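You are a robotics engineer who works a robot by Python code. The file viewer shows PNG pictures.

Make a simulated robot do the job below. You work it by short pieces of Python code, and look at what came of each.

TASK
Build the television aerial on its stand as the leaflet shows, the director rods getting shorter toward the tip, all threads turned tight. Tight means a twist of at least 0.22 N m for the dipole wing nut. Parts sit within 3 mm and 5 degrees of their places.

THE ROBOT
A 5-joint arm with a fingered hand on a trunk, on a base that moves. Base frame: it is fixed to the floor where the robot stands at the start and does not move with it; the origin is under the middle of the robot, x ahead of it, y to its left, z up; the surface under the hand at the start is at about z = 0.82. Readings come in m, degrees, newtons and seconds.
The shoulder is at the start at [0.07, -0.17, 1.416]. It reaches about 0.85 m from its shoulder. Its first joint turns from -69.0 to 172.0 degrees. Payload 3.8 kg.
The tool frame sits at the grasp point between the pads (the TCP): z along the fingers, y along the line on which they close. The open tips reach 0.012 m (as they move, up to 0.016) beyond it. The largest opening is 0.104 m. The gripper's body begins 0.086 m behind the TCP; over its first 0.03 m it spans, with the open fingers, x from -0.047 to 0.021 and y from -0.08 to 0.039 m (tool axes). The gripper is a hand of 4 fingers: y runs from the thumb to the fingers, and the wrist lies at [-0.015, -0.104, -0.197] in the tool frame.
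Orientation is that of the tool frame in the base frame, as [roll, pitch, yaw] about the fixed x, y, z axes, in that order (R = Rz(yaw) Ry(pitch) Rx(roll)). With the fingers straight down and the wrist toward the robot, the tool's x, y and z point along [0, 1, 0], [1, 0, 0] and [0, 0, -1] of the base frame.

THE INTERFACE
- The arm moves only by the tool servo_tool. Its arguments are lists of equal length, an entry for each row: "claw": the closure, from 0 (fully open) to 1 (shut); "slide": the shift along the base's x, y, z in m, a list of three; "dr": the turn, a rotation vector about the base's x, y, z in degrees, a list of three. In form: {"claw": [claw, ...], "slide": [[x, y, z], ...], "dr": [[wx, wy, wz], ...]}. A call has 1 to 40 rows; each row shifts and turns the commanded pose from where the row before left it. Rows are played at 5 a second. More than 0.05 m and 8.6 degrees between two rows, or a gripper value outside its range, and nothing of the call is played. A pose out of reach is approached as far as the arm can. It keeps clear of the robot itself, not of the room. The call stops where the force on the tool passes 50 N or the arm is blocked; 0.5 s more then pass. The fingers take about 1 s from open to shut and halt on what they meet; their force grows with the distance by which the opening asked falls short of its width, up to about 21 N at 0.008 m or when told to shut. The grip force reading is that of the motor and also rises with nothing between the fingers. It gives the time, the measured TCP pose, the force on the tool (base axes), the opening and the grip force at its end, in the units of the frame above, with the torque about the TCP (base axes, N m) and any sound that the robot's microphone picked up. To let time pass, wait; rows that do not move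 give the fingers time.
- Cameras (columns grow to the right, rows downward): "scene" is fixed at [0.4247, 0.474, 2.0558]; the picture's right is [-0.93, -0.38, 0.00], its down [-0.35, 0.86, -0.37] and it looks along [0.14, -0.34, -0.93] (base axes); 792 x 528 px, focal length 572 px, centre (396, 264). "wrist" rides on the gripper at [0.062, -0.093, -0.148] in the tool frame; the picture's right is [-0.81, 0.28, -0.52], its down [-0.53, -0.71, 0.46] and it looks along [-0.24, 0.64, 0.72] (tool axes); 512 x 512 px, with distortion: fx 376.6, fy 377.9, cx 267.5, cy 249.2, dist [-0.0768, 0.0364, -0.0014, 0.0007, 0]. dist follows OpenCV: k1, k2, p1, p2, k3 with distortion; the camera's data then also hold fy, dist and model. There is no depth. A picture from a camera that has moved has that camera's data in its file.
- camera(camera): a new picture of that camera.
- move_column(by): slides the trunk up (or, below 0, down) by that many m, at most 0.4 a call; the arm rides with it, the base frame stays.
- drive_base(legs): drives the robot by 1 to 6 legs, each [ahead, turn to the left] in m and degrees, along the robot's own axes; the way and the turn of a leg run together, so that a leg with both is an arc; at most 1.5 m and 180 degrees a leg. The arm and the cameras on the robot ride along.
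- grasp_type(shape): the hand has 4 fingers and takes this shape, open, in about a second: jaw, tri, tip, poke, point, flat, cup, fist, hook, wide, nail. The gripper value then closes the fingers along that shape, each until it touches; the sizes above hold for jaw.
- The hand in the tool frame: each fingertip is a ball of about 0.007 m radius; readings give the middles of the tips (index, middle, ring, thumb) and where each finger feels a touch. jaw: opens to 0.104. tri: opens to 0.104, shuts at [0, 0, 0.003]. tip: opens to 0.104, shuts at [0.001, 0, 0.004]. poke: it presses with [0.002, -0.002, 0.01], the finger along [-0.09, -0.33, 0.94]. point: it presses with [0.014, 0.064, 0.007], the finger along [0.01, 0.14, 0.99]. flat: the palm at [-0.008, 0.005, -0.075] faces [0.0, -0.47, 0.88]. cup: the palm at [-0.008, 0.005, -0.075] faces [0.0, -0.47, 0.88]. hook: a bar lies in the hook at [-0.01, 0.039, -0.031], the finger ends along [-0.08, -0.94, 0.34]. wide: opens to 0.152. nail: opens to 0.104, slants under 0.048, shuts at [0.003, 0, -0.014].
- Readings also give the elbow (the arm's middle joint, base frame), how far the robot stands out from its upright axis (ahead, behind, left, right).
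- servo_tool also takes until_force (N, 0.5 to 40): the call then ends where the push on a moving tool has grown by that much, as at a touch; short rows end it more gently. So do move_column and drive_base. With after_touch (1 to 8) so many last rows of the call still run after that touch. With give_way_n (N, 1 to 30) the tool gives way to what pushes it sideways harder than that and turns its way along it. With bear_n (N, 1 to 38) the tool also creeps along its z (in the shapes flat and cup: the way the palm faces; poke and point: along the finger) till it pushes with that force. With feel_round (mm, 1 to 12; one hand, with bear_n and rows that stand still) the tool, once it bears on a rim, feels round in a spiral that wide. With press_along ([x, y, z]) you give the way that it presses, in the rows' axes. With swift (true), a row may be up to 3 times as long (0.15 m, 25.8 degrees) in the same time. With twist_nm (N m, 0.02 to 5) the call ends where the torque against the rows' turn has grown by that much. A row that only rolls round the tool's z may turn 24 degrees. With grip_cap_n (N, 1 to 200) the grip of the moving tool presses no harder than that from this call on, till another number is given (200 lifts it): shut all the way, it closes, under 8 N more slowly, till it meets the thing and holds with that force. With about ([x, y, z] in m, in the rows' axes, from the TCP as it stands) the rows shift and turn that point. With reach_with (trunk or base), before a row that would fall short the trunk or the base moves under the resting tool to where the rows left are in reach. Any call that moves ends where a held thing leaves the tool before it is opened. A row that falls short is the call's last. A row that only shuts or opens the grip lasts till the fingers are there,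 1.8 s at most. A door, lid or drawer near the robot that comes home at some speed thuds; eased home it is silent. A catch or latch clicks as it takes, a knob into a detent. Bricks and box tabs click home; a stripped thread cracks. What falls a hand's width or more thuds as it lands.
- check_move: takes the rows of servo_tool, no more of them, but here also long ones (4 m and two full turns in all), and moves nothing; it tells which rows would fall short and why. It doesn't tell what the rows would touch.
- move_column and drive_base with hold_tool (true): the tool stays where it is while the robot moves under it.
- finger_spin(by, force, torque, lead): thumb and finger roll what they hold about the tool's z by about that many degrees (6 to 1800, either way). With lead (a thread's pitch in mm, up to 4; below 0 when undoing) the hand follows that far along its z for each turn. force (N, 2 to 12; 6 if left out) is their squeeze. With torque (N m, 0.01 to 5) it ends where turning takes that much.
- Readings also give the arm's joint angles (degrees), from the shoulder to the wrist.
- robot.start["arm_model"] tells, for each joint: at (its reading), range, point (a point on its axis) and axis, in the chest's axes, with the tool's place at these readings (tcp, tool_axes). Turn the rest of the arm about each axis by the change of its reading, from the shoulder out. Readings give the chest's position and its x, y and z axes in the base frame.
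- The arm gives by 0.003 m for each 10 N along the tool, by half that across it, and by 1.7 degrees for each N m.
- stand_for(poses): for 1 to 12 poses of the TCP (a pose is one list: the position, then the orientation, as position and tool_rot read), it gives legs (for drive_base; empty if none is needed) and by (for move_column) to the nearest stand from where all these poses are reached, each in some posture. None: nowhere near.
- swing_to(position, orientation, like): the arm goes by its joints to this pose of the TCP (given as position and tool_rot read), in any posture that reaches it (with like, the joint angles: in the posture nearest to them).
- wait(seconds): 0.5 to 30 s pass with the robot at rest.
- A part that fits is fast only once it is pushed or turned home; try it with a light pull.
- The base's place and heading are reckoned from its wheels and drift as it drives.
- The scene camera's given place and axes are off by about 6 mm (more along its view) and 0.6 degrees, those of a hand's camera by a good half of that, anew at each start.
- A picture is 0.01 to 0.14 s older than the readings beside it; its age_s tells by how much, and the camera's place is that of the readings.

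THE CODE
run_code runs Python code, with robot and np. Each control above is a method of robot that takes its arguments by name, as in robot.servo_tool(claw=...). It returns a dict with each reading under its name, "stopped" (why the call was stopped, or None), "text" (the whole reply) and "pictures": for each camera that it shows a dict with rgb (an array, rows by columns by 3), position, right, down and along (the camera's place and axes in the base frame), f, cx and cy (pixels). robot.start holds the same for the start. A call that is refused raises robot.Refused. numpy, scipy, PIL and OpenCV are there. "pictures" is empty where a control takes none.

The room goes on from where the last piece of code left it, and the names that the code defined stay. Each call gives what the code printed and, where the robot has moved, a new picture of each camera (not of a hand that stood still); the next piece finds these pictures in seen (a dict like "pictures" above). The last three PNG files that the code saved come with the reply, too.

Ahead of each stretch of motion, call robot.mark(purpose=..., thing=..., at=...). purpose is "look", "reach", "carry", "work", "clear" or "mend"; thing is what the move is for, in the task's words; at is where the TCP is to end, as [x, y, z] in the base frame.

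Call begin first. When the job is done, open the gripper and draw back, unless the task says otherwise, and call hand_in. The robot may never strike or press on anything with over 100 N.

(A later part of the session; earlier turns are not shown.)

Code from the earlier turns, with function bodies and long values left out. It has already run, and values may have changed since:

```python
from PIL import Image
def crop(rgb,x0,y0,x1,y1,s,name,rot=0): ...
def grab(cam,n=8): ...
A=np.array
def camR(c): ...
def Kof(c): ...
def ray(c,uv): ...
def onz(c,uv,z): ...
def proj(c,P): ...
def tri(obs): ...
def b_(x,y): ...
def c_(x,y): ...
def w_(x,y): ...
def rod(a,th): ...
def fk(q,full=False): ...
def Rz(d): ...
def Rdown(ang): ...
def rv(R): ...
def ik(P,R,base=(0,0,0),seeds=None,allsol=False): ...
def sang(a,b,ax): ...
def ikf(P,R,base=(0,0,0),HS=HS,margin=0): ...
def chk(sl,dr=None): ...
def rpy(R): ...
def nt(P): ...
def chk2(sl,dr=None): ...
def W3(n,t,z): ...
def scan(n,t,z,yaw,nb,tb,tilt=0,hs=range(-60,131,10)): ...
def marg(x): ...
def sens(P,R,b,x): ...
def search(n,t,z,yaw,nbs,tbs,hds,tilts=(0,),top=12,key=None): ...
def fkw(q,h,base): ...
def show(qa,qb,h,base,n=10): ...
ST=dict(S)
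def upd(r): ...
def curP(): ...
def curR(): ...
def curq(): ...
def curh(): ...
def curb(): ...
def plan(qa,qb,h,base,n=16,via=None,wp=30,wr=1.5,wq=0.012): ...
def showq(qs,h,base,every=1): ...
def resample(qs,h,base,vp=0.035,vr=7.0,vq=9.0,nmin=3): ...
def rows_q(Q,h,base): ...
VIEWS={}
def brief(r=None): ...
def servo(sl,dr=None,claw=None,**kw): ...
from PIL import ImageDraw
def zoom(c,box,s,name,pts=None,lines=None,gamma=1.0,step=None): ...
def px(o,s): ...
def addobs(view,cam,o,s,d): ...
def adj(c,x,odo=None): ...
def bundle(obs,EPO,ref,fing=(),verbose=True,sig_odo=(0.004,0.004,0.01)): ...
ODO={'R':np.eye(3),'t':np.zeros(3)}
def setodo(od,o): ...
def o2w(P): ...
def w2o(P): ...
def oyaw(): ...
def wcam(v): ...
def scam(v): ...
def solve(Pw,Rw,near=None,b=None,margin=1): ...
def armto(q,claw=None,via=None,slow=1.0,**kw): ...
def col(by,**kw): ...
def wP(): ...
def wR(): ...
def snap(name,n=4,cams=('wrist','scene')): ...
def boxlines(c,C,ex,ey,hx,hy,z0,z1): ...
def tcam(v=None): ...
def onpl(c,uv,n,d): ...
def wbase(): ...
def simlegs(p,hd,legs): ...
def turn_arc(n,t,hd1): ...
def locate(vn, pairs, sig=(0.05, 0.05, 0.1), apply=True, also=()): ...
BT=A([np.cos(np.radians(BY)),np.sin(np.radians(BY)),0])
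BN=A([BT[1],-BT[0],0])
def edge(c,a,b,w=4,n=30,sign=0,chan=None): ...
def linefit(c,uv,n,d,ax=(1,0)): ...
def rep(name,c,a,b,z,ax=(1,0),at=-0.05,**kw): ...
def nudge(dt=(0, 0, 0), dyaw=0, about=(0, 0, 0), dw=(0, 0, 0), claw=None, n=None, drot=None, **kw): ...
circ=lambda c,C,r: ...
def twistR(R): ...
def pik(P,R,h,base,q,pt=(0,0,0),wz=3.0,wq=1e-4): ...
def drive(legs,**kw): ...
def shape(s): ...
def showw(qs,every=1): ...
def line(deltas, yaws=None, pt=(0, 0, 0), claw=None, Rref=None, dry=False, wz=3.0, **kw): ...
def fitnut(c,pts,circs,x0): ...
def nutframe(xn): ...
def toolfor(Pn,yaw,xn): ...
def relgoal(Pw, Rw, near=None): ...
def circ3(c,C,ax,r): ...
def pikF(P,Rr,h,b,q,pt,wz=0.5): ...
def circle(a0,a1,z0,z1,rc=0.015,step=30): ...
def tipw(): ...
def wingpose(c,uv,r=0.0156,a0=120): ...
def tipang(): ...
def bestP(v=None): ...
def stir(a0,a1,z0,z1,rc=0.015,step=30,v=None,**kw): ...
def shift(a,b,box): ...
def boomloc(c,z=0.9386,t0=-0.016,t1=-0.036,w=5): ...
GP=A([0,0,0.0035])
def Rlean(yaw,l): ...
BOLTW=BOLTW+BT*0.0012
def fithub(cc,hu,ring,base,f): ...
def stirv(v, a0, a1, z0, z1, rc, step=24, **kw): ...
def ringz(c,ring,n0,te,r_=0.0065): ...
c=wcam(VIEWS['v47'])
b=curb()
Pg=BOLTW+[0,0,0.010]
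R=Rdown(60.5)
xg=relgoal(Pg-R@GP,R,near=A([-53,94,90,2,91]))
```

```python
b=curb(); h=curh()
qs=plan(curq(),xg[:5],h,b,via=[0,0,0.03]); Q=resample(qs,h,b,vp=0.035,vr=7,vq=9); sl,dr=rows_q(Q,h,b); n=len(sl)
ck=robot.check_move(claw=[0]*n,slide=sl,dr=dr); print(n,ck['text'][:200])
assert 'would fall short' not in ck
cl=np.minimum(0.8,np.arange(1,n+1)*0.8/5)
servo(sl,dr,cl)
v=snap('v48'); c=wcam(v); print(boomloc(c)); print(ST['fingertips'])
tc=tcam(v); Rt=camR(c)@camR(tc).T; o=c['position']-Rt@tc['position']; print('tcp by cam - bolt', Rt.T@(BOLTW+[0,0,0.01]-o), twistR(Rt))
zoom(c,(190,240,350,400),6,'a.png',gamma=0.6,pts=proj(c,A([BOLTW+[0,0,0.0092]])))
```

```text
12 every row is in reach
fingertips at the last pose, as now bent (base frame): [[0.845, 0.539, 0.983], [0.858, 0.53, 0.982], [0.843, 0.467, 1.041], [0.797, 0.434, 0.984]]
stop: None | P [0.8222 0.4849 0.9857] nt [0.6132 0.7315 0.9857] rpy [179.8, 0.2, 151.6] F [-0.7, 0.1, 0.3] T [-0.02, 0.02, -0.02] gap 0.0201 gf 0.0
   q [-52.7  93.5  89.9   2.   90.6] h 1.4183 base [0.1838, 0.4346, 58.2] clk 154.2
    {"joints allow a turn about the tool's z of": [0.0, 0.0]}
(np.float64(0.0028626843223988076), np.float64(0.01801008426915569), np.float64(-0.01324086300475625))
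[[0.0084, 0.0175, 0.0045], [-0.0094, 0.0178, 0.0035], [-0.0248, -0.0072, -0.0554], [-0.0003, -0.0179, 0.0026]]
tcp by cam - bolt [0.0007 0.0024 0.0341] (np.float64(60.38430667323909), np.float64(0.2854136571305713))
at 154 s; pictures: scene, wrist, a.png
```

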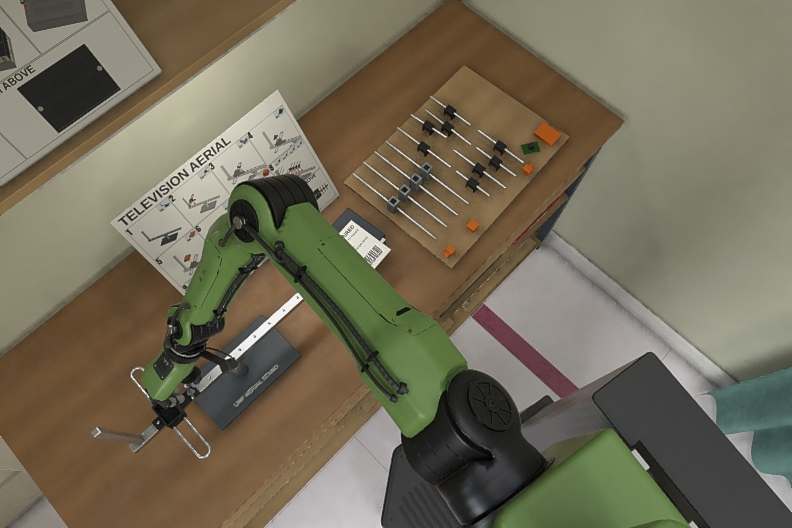

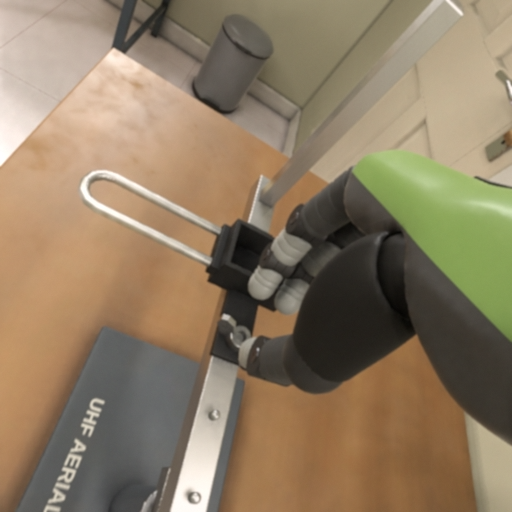

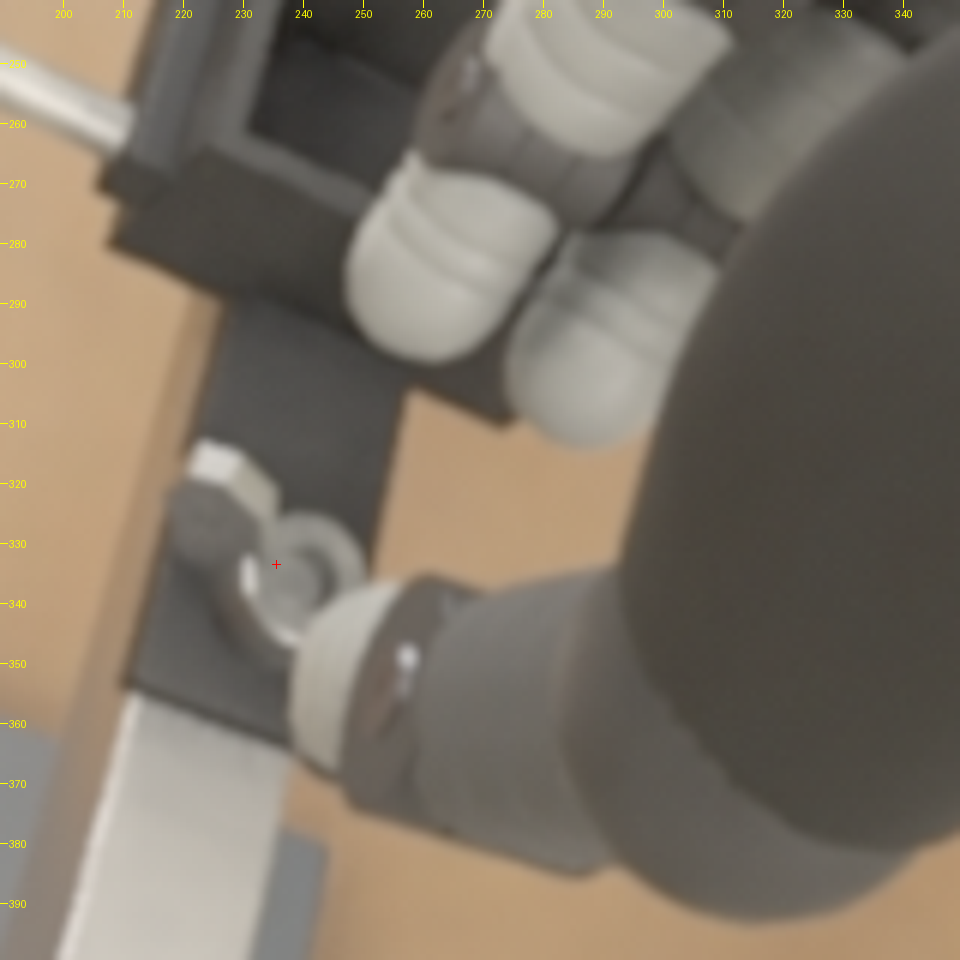

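```python
col(-0.0325,until_force=3)
v=snap('v49'); c=wcam(v)
r=servo([[0,0,0]],None,1.0); print(r['fingertips'],r.get('touch'))
v=snap('v50'); c2=wcam(v)
zoom(c,(210,240,350,380),6,'a.png',gamma=0.6)
zoom(c2,(210,240,350,380),6,'b.png',gamma=0.6)
```

```text
stop: the force on the tool changed by as much as was asked; the commanded pose is now the measured one | P [0.8256 0.4856 0.9649] nt [0.6161 0.7333 0.9649] rpy [179.8, 0.2, 151.5] F [-0.7, -0.1, 0.9] T [0.04, -0.07, 0.02] gap 0.0201 gf 0.0
   q [-52.6  93.4  89.7   2.1  90.6] h 1.3967 base [0.1838, 0.4346, 58.2] clk 156.3
    {'touch': [None, [-0.0078, 0.0357, 0.0004], None, None]}
stop: None | P [0.8259 0.487  0.965 ] nt [0.616  0.7348 0.965 ] rpy [179.9, 0.2, 151.5] F [2.7, 5.4, -0.9] T [0.0, 0.02, 0.0] gap 0.0014 gf 21.1
   q [-52.7  93.6  89.7   2.1  90.8] h 1.3955 base [0.1839, 0.4346, 58.3] clk 157.7
    {'mean force': [0.87, 1.29, 0.02], 'touch': [[0.0073, 0.0025, 0.0034], [-0.0083, 0.0024, 0.0032], None, None], "joints allow a turn about the tool's z of": [0.0, 0.0]}
[[0.0086, 0.0076, 0.0034], [-0.0095, 0.0068, 0.0032], [-0.0254, -0.0068, -0.057], [0.001, -0.0001, 0.0007]] [[0.0073, 0.0025, 0.0034], [-0.0083, 0.0024, 0.0032], None, None]
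at 158 s; pictures: scene, wrist, a.png, b.png
```

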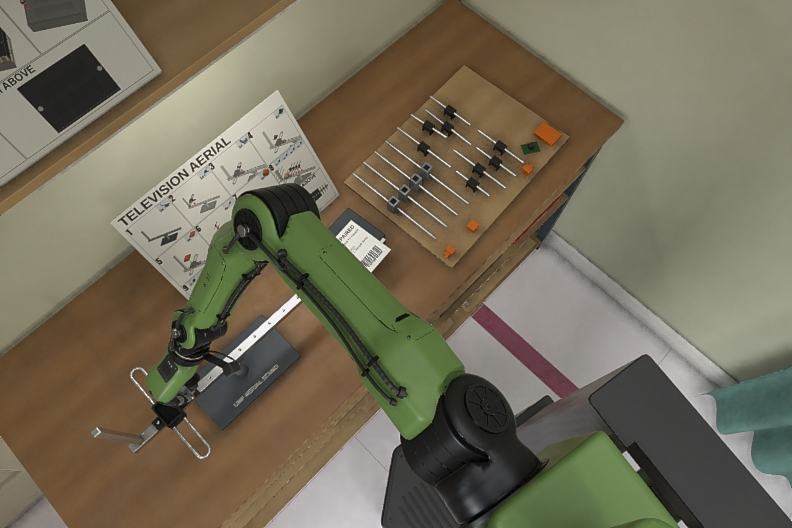

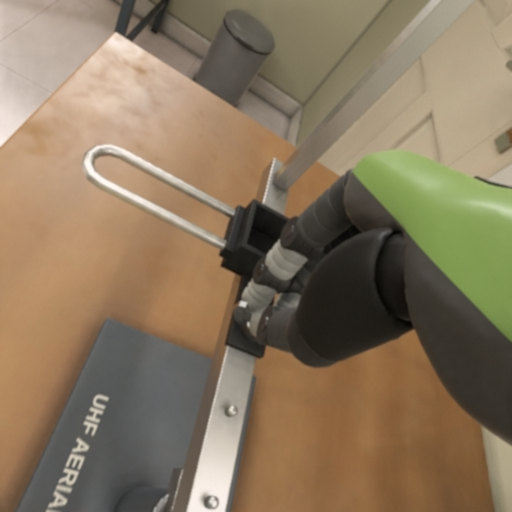

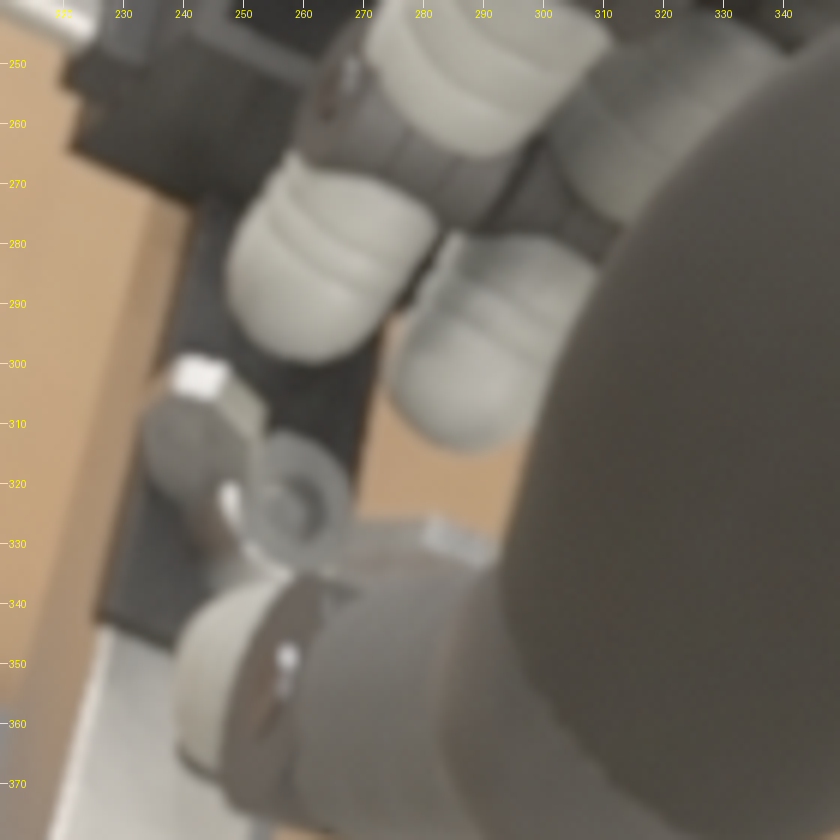

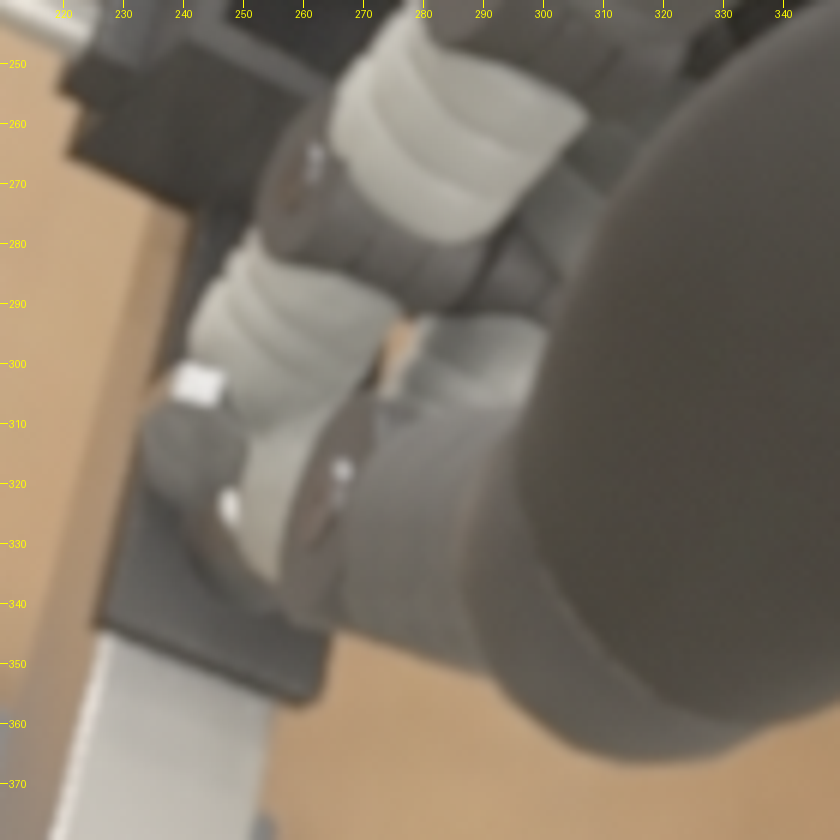

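```python
b=curb(); c=wcam(VIEWS['v49']); tc=tcam(VIEWS['v49']); Rt=camR(c)@camR(tc).T; o=c['position']-Rt@tc['position']
n0,wd,te=boomloc(c); ax=BOLTW+BN*n0+BT*(te+0.0112); print(n0,wd,te,'bolt foot in tool',Rt.T@(ax-o))
print('hub top px',proj(c,ax+[0,0,0.0092]))
q=curq(); p,R,_=fkw(q,curh(),b); Pb=p+R@(Rt.T@(ax-o)); print('bolt in fk frame',Pb, 'vs', w2o(BOLTW))
for h in (1.40,1.42,1.43,1.44,1.45,1.46):
    z=q.copy(); out=[]
    for yw in (60,60,60,45,30,15,0,-15,-30):
        z=pik(Pb+[0,0,0.0105],ODO['R'].T@Rdown(yw),h,b,z,GP); R=ODO['R']@fkw(z,h,b)[1]; e=R.T@A([0,0,-1.]); out.append((yw,round(float(np.degrees(e[0])),1),round(float(np.degrees(e[1])),1)))
    print(h,out[2:])
```

```text
0.002106310055630086 0.017794314197935136 -0.01320947643200934 bolt foot in tool [-0.0015  0.0006  0.0222]
hub top px [[257.3948 326.4034]]
bolt in fk frame [0.8277 0.4874 0.9418] vs [0.8253 0.4866 0.9426]
1.4 [(60, 3.5, -8.6), (45, -0.7, -7.5), (30, -3.7, -8.7), (15, -2.9, -12.0), (0, 2.1, -11.8), (-15, 2.7, -8.9), (-30, 1.8, -6.3)]
1.42 [(60, 6.1, -13.6), (45, 1.0, -11.9), (30, -1.3, -11.5), (15, -0.2, -11.8), (0, 2.1, -10.2), (-15, 2.1, -7.4), (-30, 1.3, -4.9)]
1.43 [(60, 7.5, -15.0), (45, 2.0, -13.1), (30, -0.3, -12.0), (15, 0.5, -11.4), (0, 2.0, -9.4), (-15, 1.8, -6.7), (-30, 1.0, -4.3)]
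1.44 [(60, 8.8, -16.0), (45, 3.0, -13.9), (30, 0.7, -12.3), (15, 1.1, -10.9), (0, 2.0, -8.6), (-15, 1.6, -5.9), (-30, 0.8, -3.6)]
1.45 [(60, 10.1, -16.7), (45, 4.0, -14.5), (30, 1.5, -12.4), (15, 1.6, -10.4), (0, 1.9, -7.9), (-15, 1.4, -5.2), (-30, 0.6, -2.9)]
1.46 [(60, 11.4, -17.1), (45, 5.0, -14.9), (30, 2.2, -12.3), (15, 1.9, -9.9), (0, 1.8, -7.2), (-15, 1.2, -4.5), (-30, 0.5, -2.2)]
at 158 s; pictures: none, as the robot has not moved
```

```python
robot.mark(purpose='mend',thing='dipole wing nut',at=[float(z) for z in BOLTW+[0,0,0.014]])
servo([[0,0,0]],None,0.865)
col(0.025)
p,R,_=fkw(curq(),curh(),curb()); GP=A([0,0,0.003]); Rr=ODO['R'].T@Rdown(60)
yh=Rr[:,1]; goal=Pb+[0,0,0.0105]-yh*0.002+Rr[:,0]*0.001; d=goal-(p+R@GP); print(d)
S_=[0.04,0.1,0.2,0.33,0.48,0.63,0.78,0.9,1.0]
D=[A([d[0]*min(1,s*3),d[1]*min(1,s*3),d[2]*s]) for s in S_]
r=line(D,pt=GP,Rref=Rr,until_force=4); print(r['fingertips'],r.get('touch'))
v=snap('v51'); c=wcam(v); tc=tcam(v); Rt=camR(c)@camR(tc).T; o=c['position']-Rt@tc['position']
n0,wd,te=boomloc(c,t0=-0.014,t1=-0.034); ax=BOLTW+BN*n0+BT*(te+0.0112); print(n0,wd,te,'hub top in tool',Rt.T@(ax+[0,0,0.0092]-o))
zoom(c,(210,240,350,380),6,'a.png',gamma=0.6,pts=proj(c,A([ax+[0,0,0.0092]])))
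```

```text
stop: None | P [0.8247 0.4859 0.9632] nt [0.6152 0.7333 0.9632] rpy [179.9, 0.2, 151.5] F [-0.6, 0.6, 0.4] T [0.01, -0.01, -0.03] gap 0.0121 gf 0.0
   q [-52.7  93.7  89.7   2.1  90.8] h 1.3964 base [0.1838, 0.4345, 58.2] clk 159.1
    {'mean force': [0.9, 1.99, -0.15], "joints allow a turn about the tool's z of": [0.0, 0.0]}
stop: None | P [0.8256 0.4857 0.9899] nt [0.6161 0.7334 0.9899] rpy [179.9, 0.2, 151.5] F [0.2, 0.7, 0.5] T [0.02, -0.01, 0.01] gap 0.0123 gf 0.0
   q [-52.7  93.6  89.7   2.2  90.8] h 1.4217 base [0.1838, 0.4346, 58.2] clk 160.1
[ 0.0018  0.0003 -0.0349]
yaw/lean [(np.float64(61.5), np.float64(0.3)), (np.float64(61.0), np.float64(1.7)), (np.float64(61.0), np.float64(3.9)), (np.float64(60.9), np.float64(6.6)), (np.float64(60.9), np.float64(9.0)), (np.float64(60.8), np.float64(11.0)), (np.float64(60.7), np.float64(12.6)), (np.float64(60.7), np.float64(13.9)), (np.float64(60.6), np.float64(14.9)), (np.float64(60.6), np.float64(15.6)), (np.float64(60.6), np.float64(15.6))] max dq 4.7
stop: None | P [0.8272 0.4859 0.9567] nt [0.6176 0.7342 0.9567] rpy [165.6, 6.6, 150.0] F [0.8, -0.8, 0.0] T [-0.05, 0.0, 0.01] gap 0.0124 gf 0.0
   q [-37.4  68.5  88.2  -1.   62.2] h 1.4201 base [0.1838, 0.4346, 58.2] clk 162.4
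    {'touch': [None, None, None, [0.0011, -0.0124, 0.0087]], "joints allow a turn about the tool's z of": [0.0, 0.0]}
[[0.0096, 0.0141, 0.0042], [-0.0094, 0.0147, 0.0038], [-0.0252, -0.0061, -0.056], [-0.0001, -0.0153, 0.003]] [None, None, None, [0.0011, -0.0124, 0.0087]]
0.002401575866413261 0.01812821523463002 -0.013259190148157577 hub top in tool [-0.0005 -0.0022  0.0041]
at 162 s; pictures: scene, wrist, a.png
```

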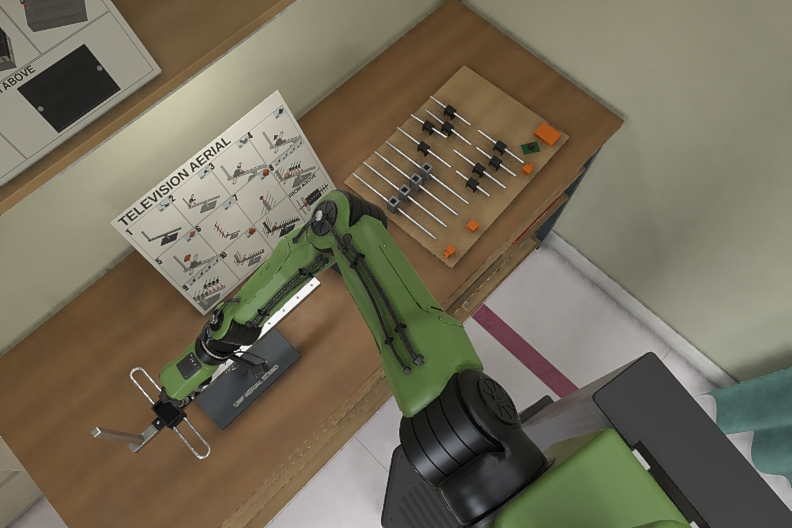

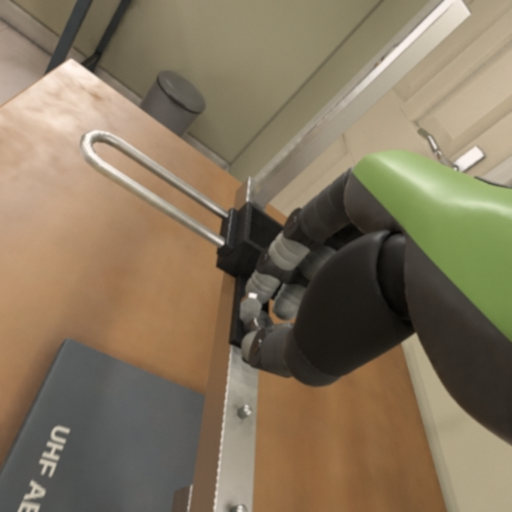

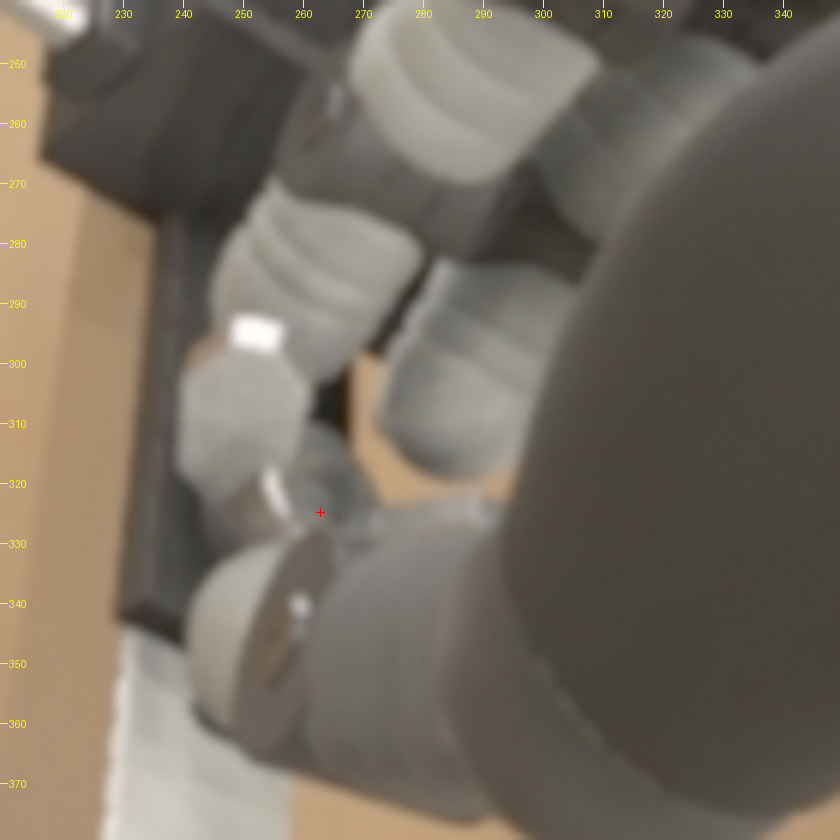

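```python
robot.mark(purpose='work',thing='dipole wing nut',at=[float(z) for z in BOLTW+[0,0,0.014]])
r=servo([[0,0,0]],None,1.0); print(r['fingertips'],r.get('touch'))
v=snap('v52'); zoom(wcam(v),(210,240,350,380),6,'a.png',gamma=0.6)
```

```text
stop: None | P [0.8256 0.4846 0.9559] nt [0.6165 0.7324 0.9559] rpy [165.8, 6.5, 150.0] F [-2.3, -1.5, -0.1] T [0.0, 0.01, 0.05] gap 0.0025 gf 20.5
   q [-37.5  68.6  88.3  -1.1  62.3] h 1.42 base [0.1838, 0.4346, 58.2] clk 163.3
    {'mean force': [-0.69, -0.68, 1.07], 'touch': [[0.006, 0.0049, 0.0043], [-0.0081, 0.0032, 0.0025], None, [0.0014, -0.0061, 0.0048]], "joints allow a turn about the tool's z of": [0.0, 0.0]}
[[0.0099, 0.0068, 0.0037], [-0.0085, 0.0077, 0.0037], [-0.0251, -0.0066, -0.0569], [-0.0003, -0.0112, 0.0026]] [[0.006, 0.0049, 0.0043], [-0.0081, 0.0032, 0.0025], None, [0.0014, -0.0061, 0.0048]]
at 163 s; pictures: scene, wrist, a.png
```

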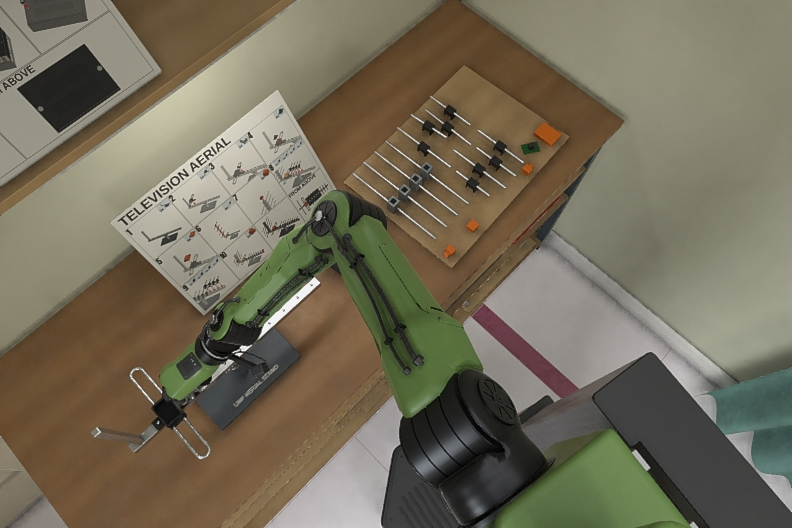

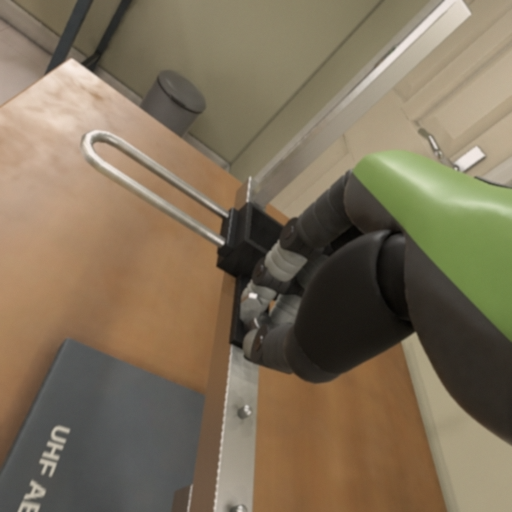

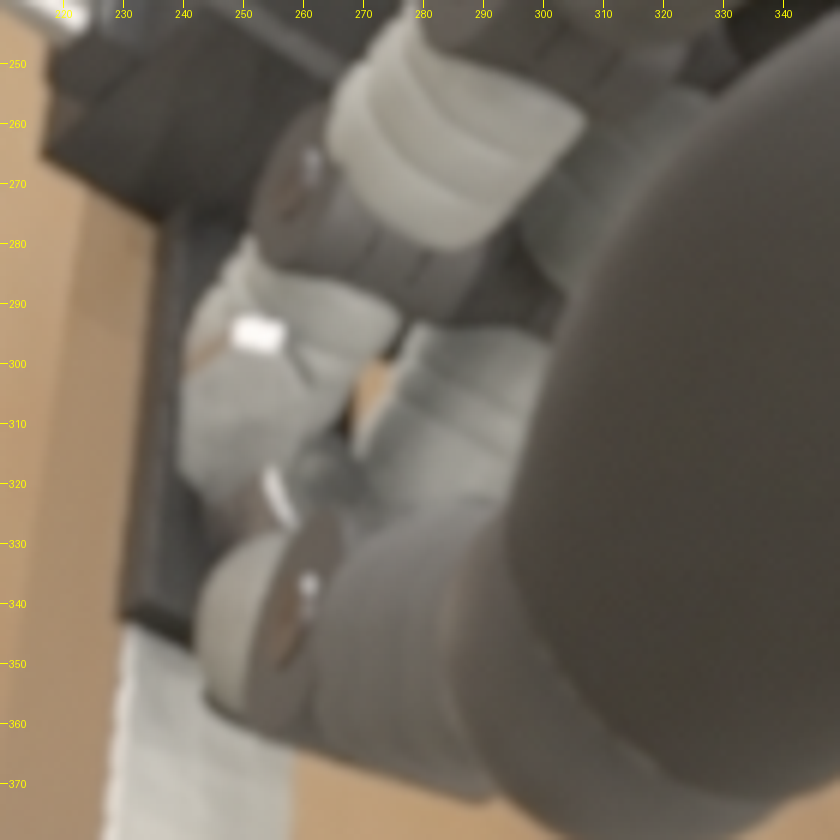

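```python
PV=A([-0.0005,-0.0005,0.004]); n=15
r=line([(0,0,0)]*n,yaws=-np.arange(1,n+1)*6.0,pt=PV,Rref=Rr,twist_nm=0.30); print(r['fingertips'],r.get('touch'))
v=snap('v53'); c=wcam(v); zoom(c,(200,240,350,390),6,'a.png',gamma=0.6); print(twistR(wR()))
```

```text
yaw/lean [(np.float64(60.8), np.float64(15.6)), (np.float64(48.9), np.float64(12.9)), (np.float64(37.1), np.float64(11.9)), (np.float64(25.1), np.float64(12.0)), (np.float64(13.0), np.float64(11.8)), (np.float64(0.9), np.float64(10.4)), (np.float64(-11.0), np.float64(8.2)), (np.float64(-23.0), np.float64(6.0)), (np.float64(-29.0), np.float64(5.0))] max dq 8.3
stop: None | P [0.8258 0.4851 0.9542] nt [0.6165 0.7329 0.9542] rpy [175.2, 1.5, 60.9] F [0.3, -2.7, -0.9] T [-0.01, -0.05, 0.04] gap 0.0 gf 21.2
   q [ -3.8  41.9  94.8 -91.3  89.5] h 1.4205 base [0.1838, 0.4346, 58.2] clk 166.8
    {'touch': [[0.0081, 0.0016, 0.0035], [-0.0106, 0.001, 0.0029], None, [-0.0057, -0.0029, 0.0019]], "joints allow a turn about the tool's z of": [0.0, 0.0]}
[[0.0106, 0.0042, 0.0035], [-0.0109, 0.0067, 0.003], [-0.0251, -0.0043, -0.0659], [-0.0058, -0.0056, 0.0016]] [[0.0081, 0.0016, 0.0035], [-0.0106, 0.001, 0.0029], None, [-0.0057, -0.0029, 0.0019]]
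(np.float64(-30.160497559329762), np.float64(5.028392735879169))
at 167 s; pictures: scene, wrist, a.png
```

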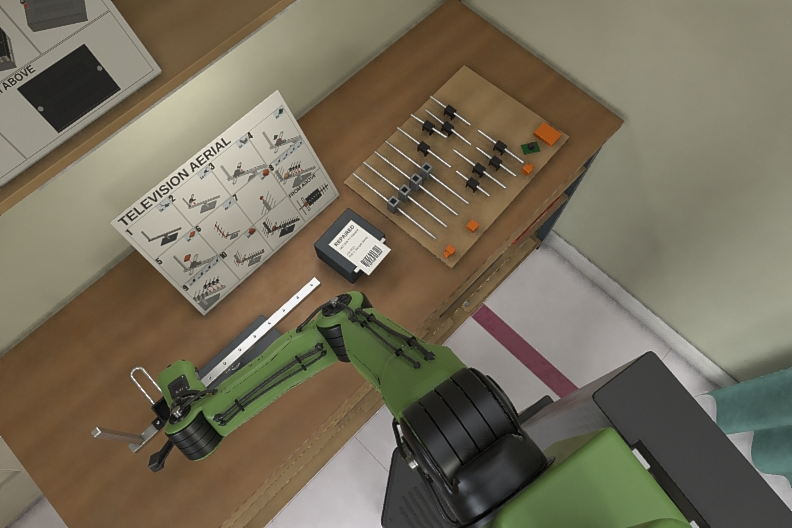

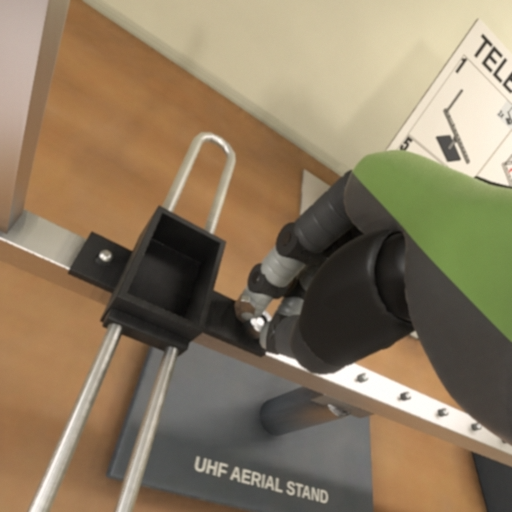

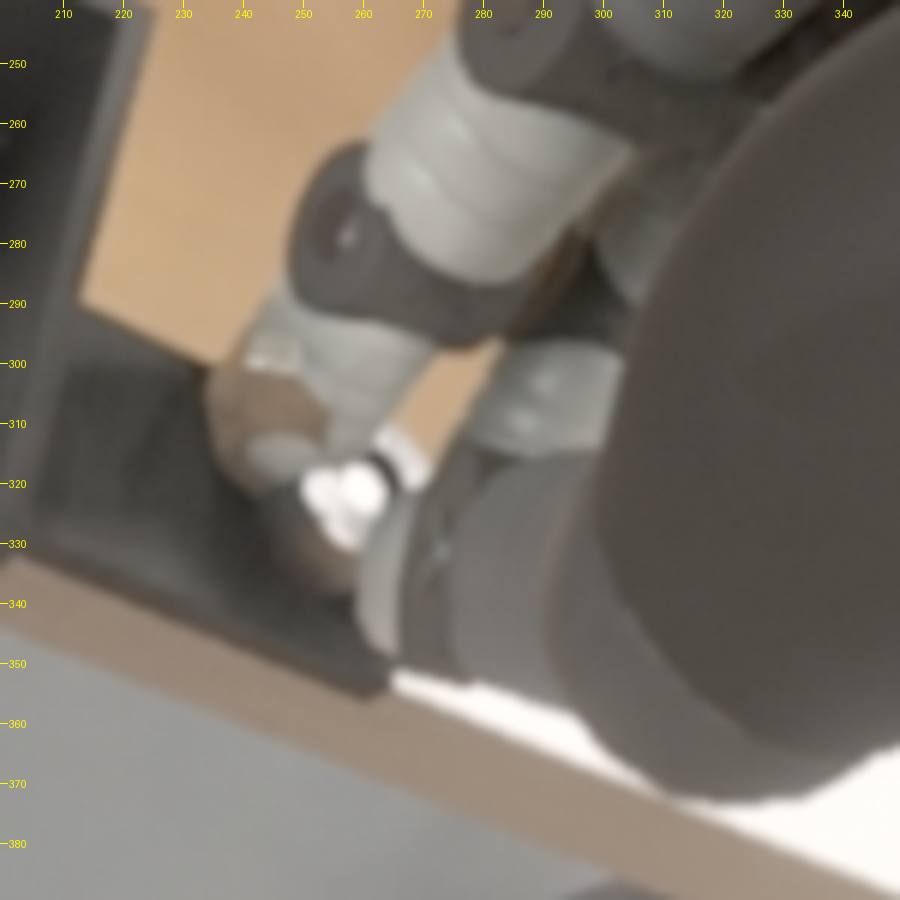

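```python
def circle3(C,r,n=40): a=np.linspace(0,2*np.pi,n); return C+np.c_[r*np.cos(a),r*np.sin(a),0*a]
ims=[]
for k,box in (('v44',(175,325,245,395)),('v47',(200,285,270,355)),('v53',(225,285,295,355))):
    c=wcam(VIEWS[k]); n0,wd,te=boomloc(c) if k!='v53' else (0.001,0,-0.0115); print(k,n0,wd,te)
    ax=BOLTW+BN*n0+BT*(te+0.0112)
    zoom(c,box,9,'t.png',gamma=0.45,lines=[proj(c,circle3(ax+[0,0,z],0.0055)) for z in (0,0.0092)]); a=Image.open('t.png').copy()
    zoom(c,box,9,'t.png',gamma=0.45); ims.append((a,Image.open('t.png').copy()))
W=Image.new('RGB',(630*3,1260))
for i,(a,b2) in enumerate(ims): W.paste(a,(630*i,0)); W.paste(b2,(630*i,630))
W.save('a.png')
```

```text
v44 0.00039597622660912744 0.01769633204036894 -0.011251455266995818
v47 0.000528850372791336 0.017820315485936856 -0.0113828994292365
v53 0.001 0 -0.0115
at 167 s; pictures: t.png, a.png
```

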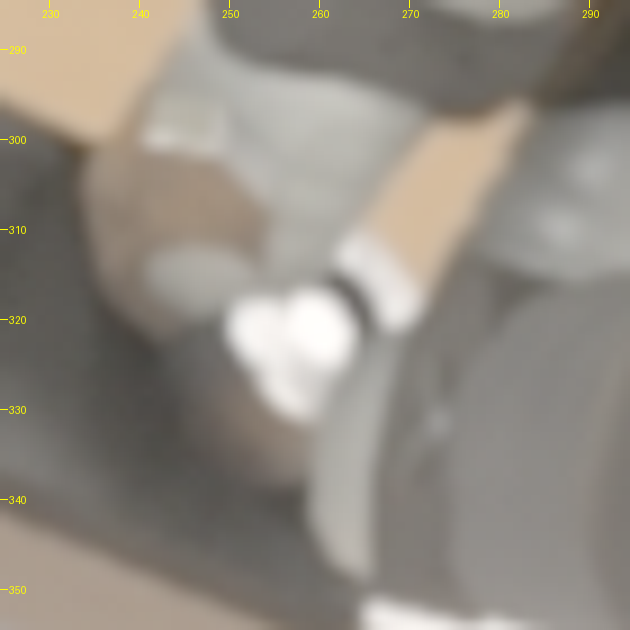

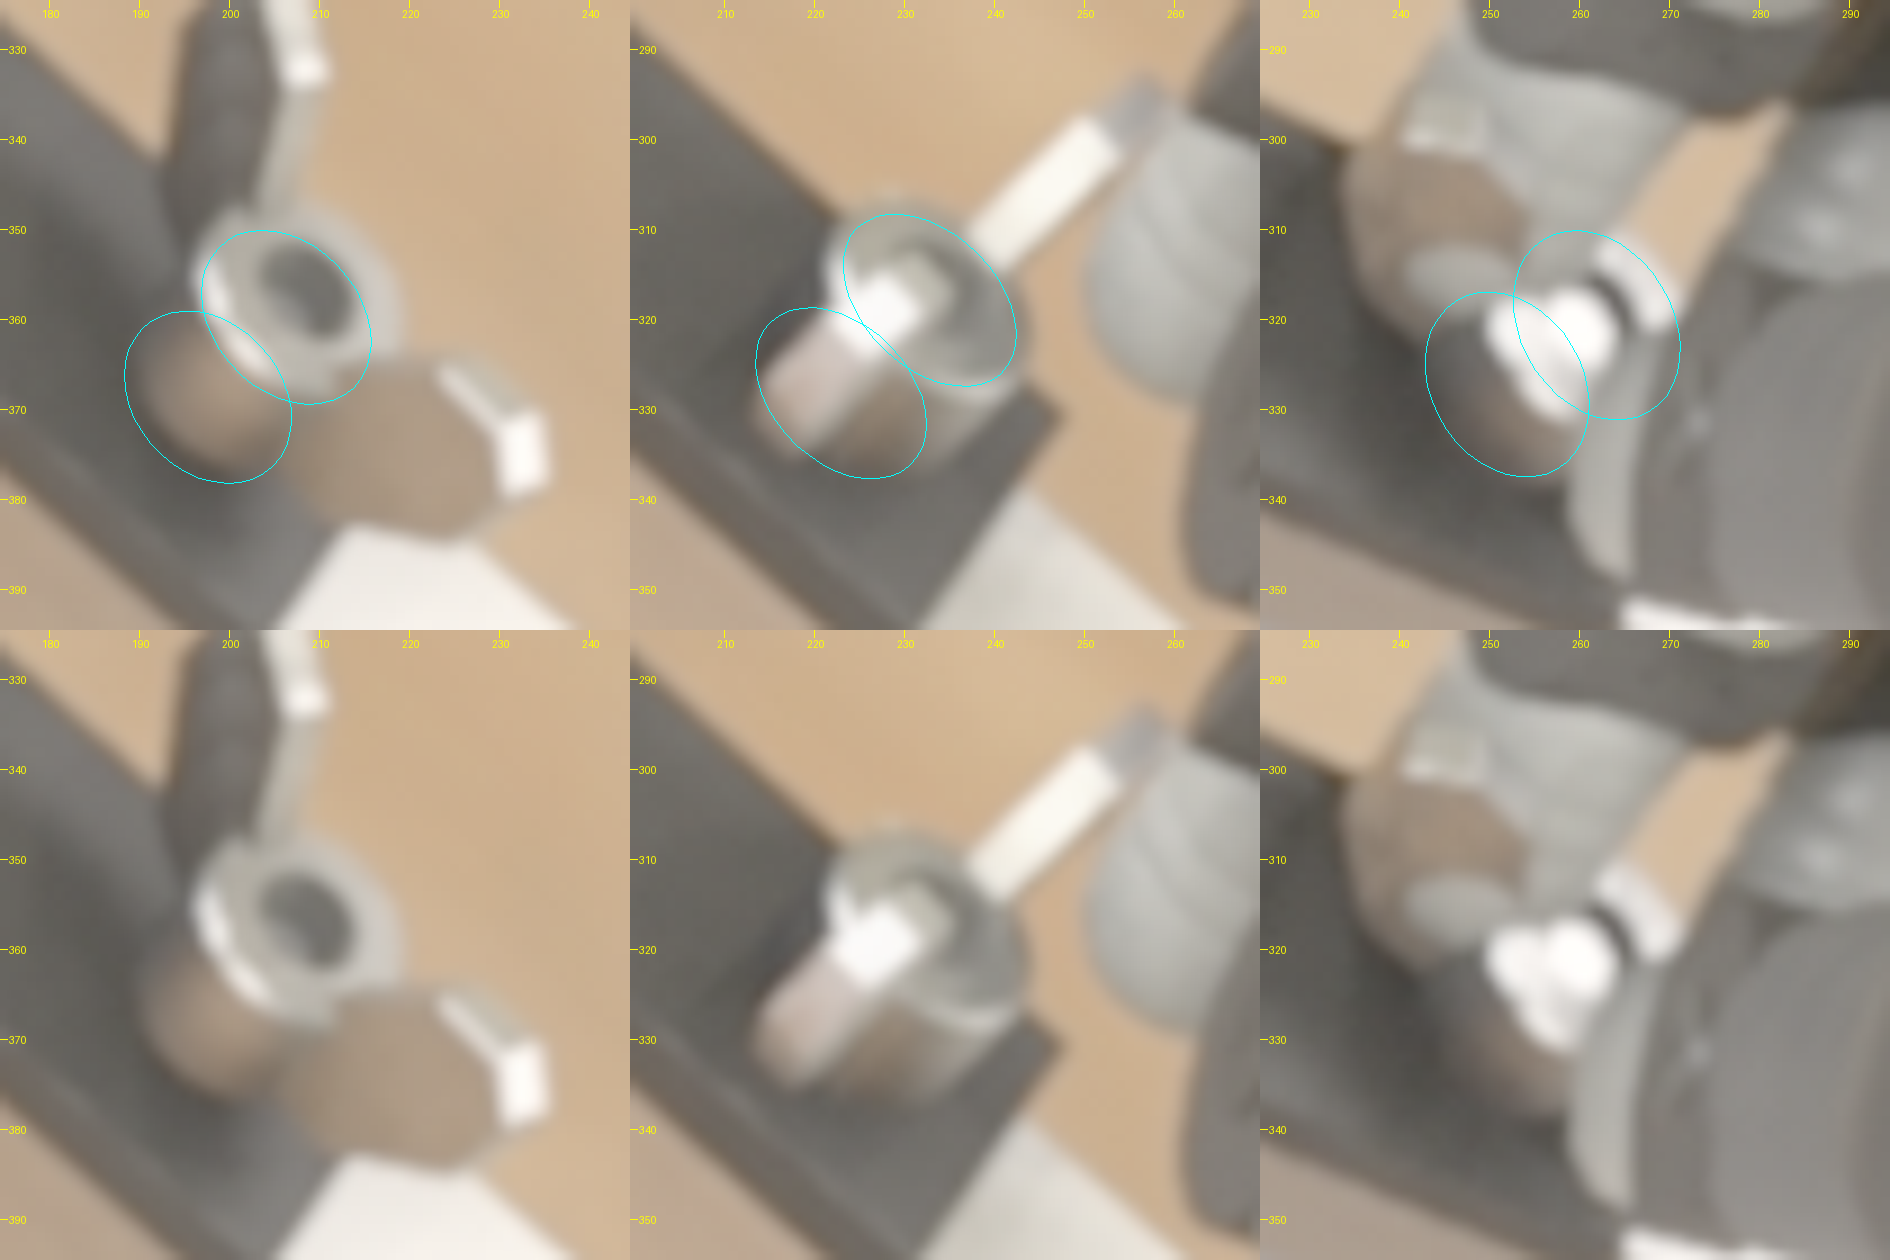

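```python
for k,v in VIEWS.items():
    if 'st' in v and 'wrist' in v: print(k,v['st'].get('shape'),v['st'].get('finger_gap'),v['P'].round(3), end=' | ')
```

```text
v0 jaw 0.1036 [ 0.441 -0.438  1.029] | v1 tri 0.1019 [ 0.547 -0.293  1.028] | v2 tri 0.0961 [ 0.547 -0.306  1.026] | v3 tri 0.0683 [ 0.545 -0.474  0.899] | v4 tri 0.0605 [ 0.53  -0.465  0.88 ] | v5 tri 0.032 [ 0.531 -0.465  0.85 ] | v6 tri 0.032 [ 0.476 -0.482  1.016] | v7 tri 0.0323 [0.814 0.492 1.016] | v8 tri 0.0323 [0.842 0.536 1.058] | v9 tri 0.0323 [0.841 0.536 1.008] | v10 tri 0.0323 [0.844 0.543 0.975] | v11 tri 0.0326 [0.843 0.542 0.959] | v12 tri 0.0461 [0.844 0.542 1.018] | v13 tri 0.0417 [ 0.42  -0.168  0.966] | v14 tip 0.0301 [ 0.428 -0.163  0.876] | v15 tip 0.0155 [ 0.428 -0.162  0.84 ] | v16 tip 0.012 [ 0.429 -0.165  1.01 ] | v17 tip 0.0002 [0.761 0.321 1.012] | v18 tip 0.0002 [0.799 0.463 1.013] | v19 tip 0.0199 [0.719 0.426 0.93 ] | v20 tip 0.0199 [0.725 0.43  0.862] | v21 tip 0.0108 [0.717 0.432 0.841] | v22 tip 0.0083 [0.716 0.431 0.843] | v23 tip 0.0096 [0.716 0.438 0.838] | v24 tip 0.0 [0.713 0.436 0.836] | v25 tip 0.0 [0.714 0.435 0.856] | v26 tip 0.0 [0.714 0.435 0.856] | v27 tip 0.0 [0.714 0.435 0.856] | v28 tip 0.0 [0.84  0.479 1.026] | v29 tip 0.0 [0.843 0.475 0.979] | v30 tip 0.0 [0.841 0.476 0.969] | v31 tip 0.0 [0.84  0.476 0.964] | v32 tip 0.0 [0.828 0.47  0.964] | v33 tip 0.0129 [0.829 0.469 0.992] | v34 poke 0.0 [0.829 0.469 0.993] | v35 poke 0.0 [0.812 0.489 0.962] | v36 poke 0.0 [0.812 0.492 0.961] | v37 poke 0.0 [0.813 0.491 0.995] | v38 poke 0.0 [0.814 0.488 0.961] | v39 poke 0.0 [0.818 0.493 0.962] | v40 poke 0.0 [0.83  0.482 0.996] | v41 tri 0.0307 [0.824 0.485 0.958] | v42 tri 0.0025 [0.824 0.488 0.96 ] | v43 tri 0.0299 [0.824 0.489 0.999] | v44 poke 0.0001 [0.834 0.474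 0.989] | tmp poke 0.0001 [0.835 0.474 0.962] | v45 poke 0.0001 [0.833 0.483 0.963] | v46 poke 0.0001 [0.828 0.474 0.96 ] | v47 poke 0.0001 [0.828 0.474 0.96 ] | v48 tri 0.0201 [0.822 0.485 0.986] | v49 tri 0.0201 [0.826 0.486 0.965] | v50 tri 0.0014 [0.826 0.487 0.965] | v51 tri 0.0124 [0.827 0.486 0.957] | v52 tri 0.0025 [0.826 0.485 0.956] | v53 tri 0.0 [0.826 0.485 0.954] |
at 167 s; pictures: none, as the robot has not moved
```

```python
from scipy.ndimage import map_coordinates
def rect(c,o,ex,ey,xr,yr,res=0.00025):
    xs=np.arange(xr[0],xr[1],res); ys=np.arange(yr[0],yr[1],res); X,Y=np.meshgrid(xs,ys)
    P=A(o)+X.reshape(-1,1)*A(ex)+Y.reshape(-1,1)*A(ey); uv=proj(c,P); img=c['avg'] if 'avg' in c else c['rgb']
    out=np.stack([map_coordinates(img[...,k].astype(float),[uv[:,1],uv[:,0]],order=3,mode='constant').reshape(X.shape) for k in range(3)],-1)
    return np.clip(out,0,255)
def rectim(c,o,ex,ey,xr,yr,res=0.00025,gamma=0.6,step=0.01,grid=True):
    a=rect(c,o,ex,ey,xr,yr,res); im=Image.fromarray((255*(a/255)**gamma).astype(np.uint8)); d=ImageDraw.Draw(im)
    gx=np.arange(np.ceil(xr[0]/step),xr[1]/step)*step; gy=np.arange(np.ceil(yr[0]/step),yr[1]/step)*step
    for x in gx:
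        d.text(((x-xr[0])/res-6,0),'%d'%round(x*1000),fill=(255,255,0))
        for y in gy:
            if grid: X,Y=(x-xr[0])/res,(y-yr[0])/res; d.line([(X-2,Y),(X+2,Y)],fill=(255,0,0)); d.line([(X,Y-2),(X,Y+2)],fill=(255,0,0))
    for y in gy: d.text((0,(y-yr[0])/res-5),'%d'%round(y*1000),fill=(255,255,0))
    return im
def sheet(ims,cols,name):
    w=max(i.width for i in ims); h=max(i.height for i in ims); W=Image.new('RGB',(w*cols,h*((len(ims)+cols-1)//cols)))
    for k,i in enumerate(ims): W.paste(i,(w*(k%cols),h*(k//cols)))
    W.save(name)
sheet([rectim(tcam(VIEWS[k]),[0.004,0,0],[0,1,0],[0,0,1],(-0.08,0.09),(-0.08,0.025),0.00022) for k in ('v1','v4','v43','v51','v14','v47')],2,'a.png')
```

```text
at 167 s; pictures: a.png
```

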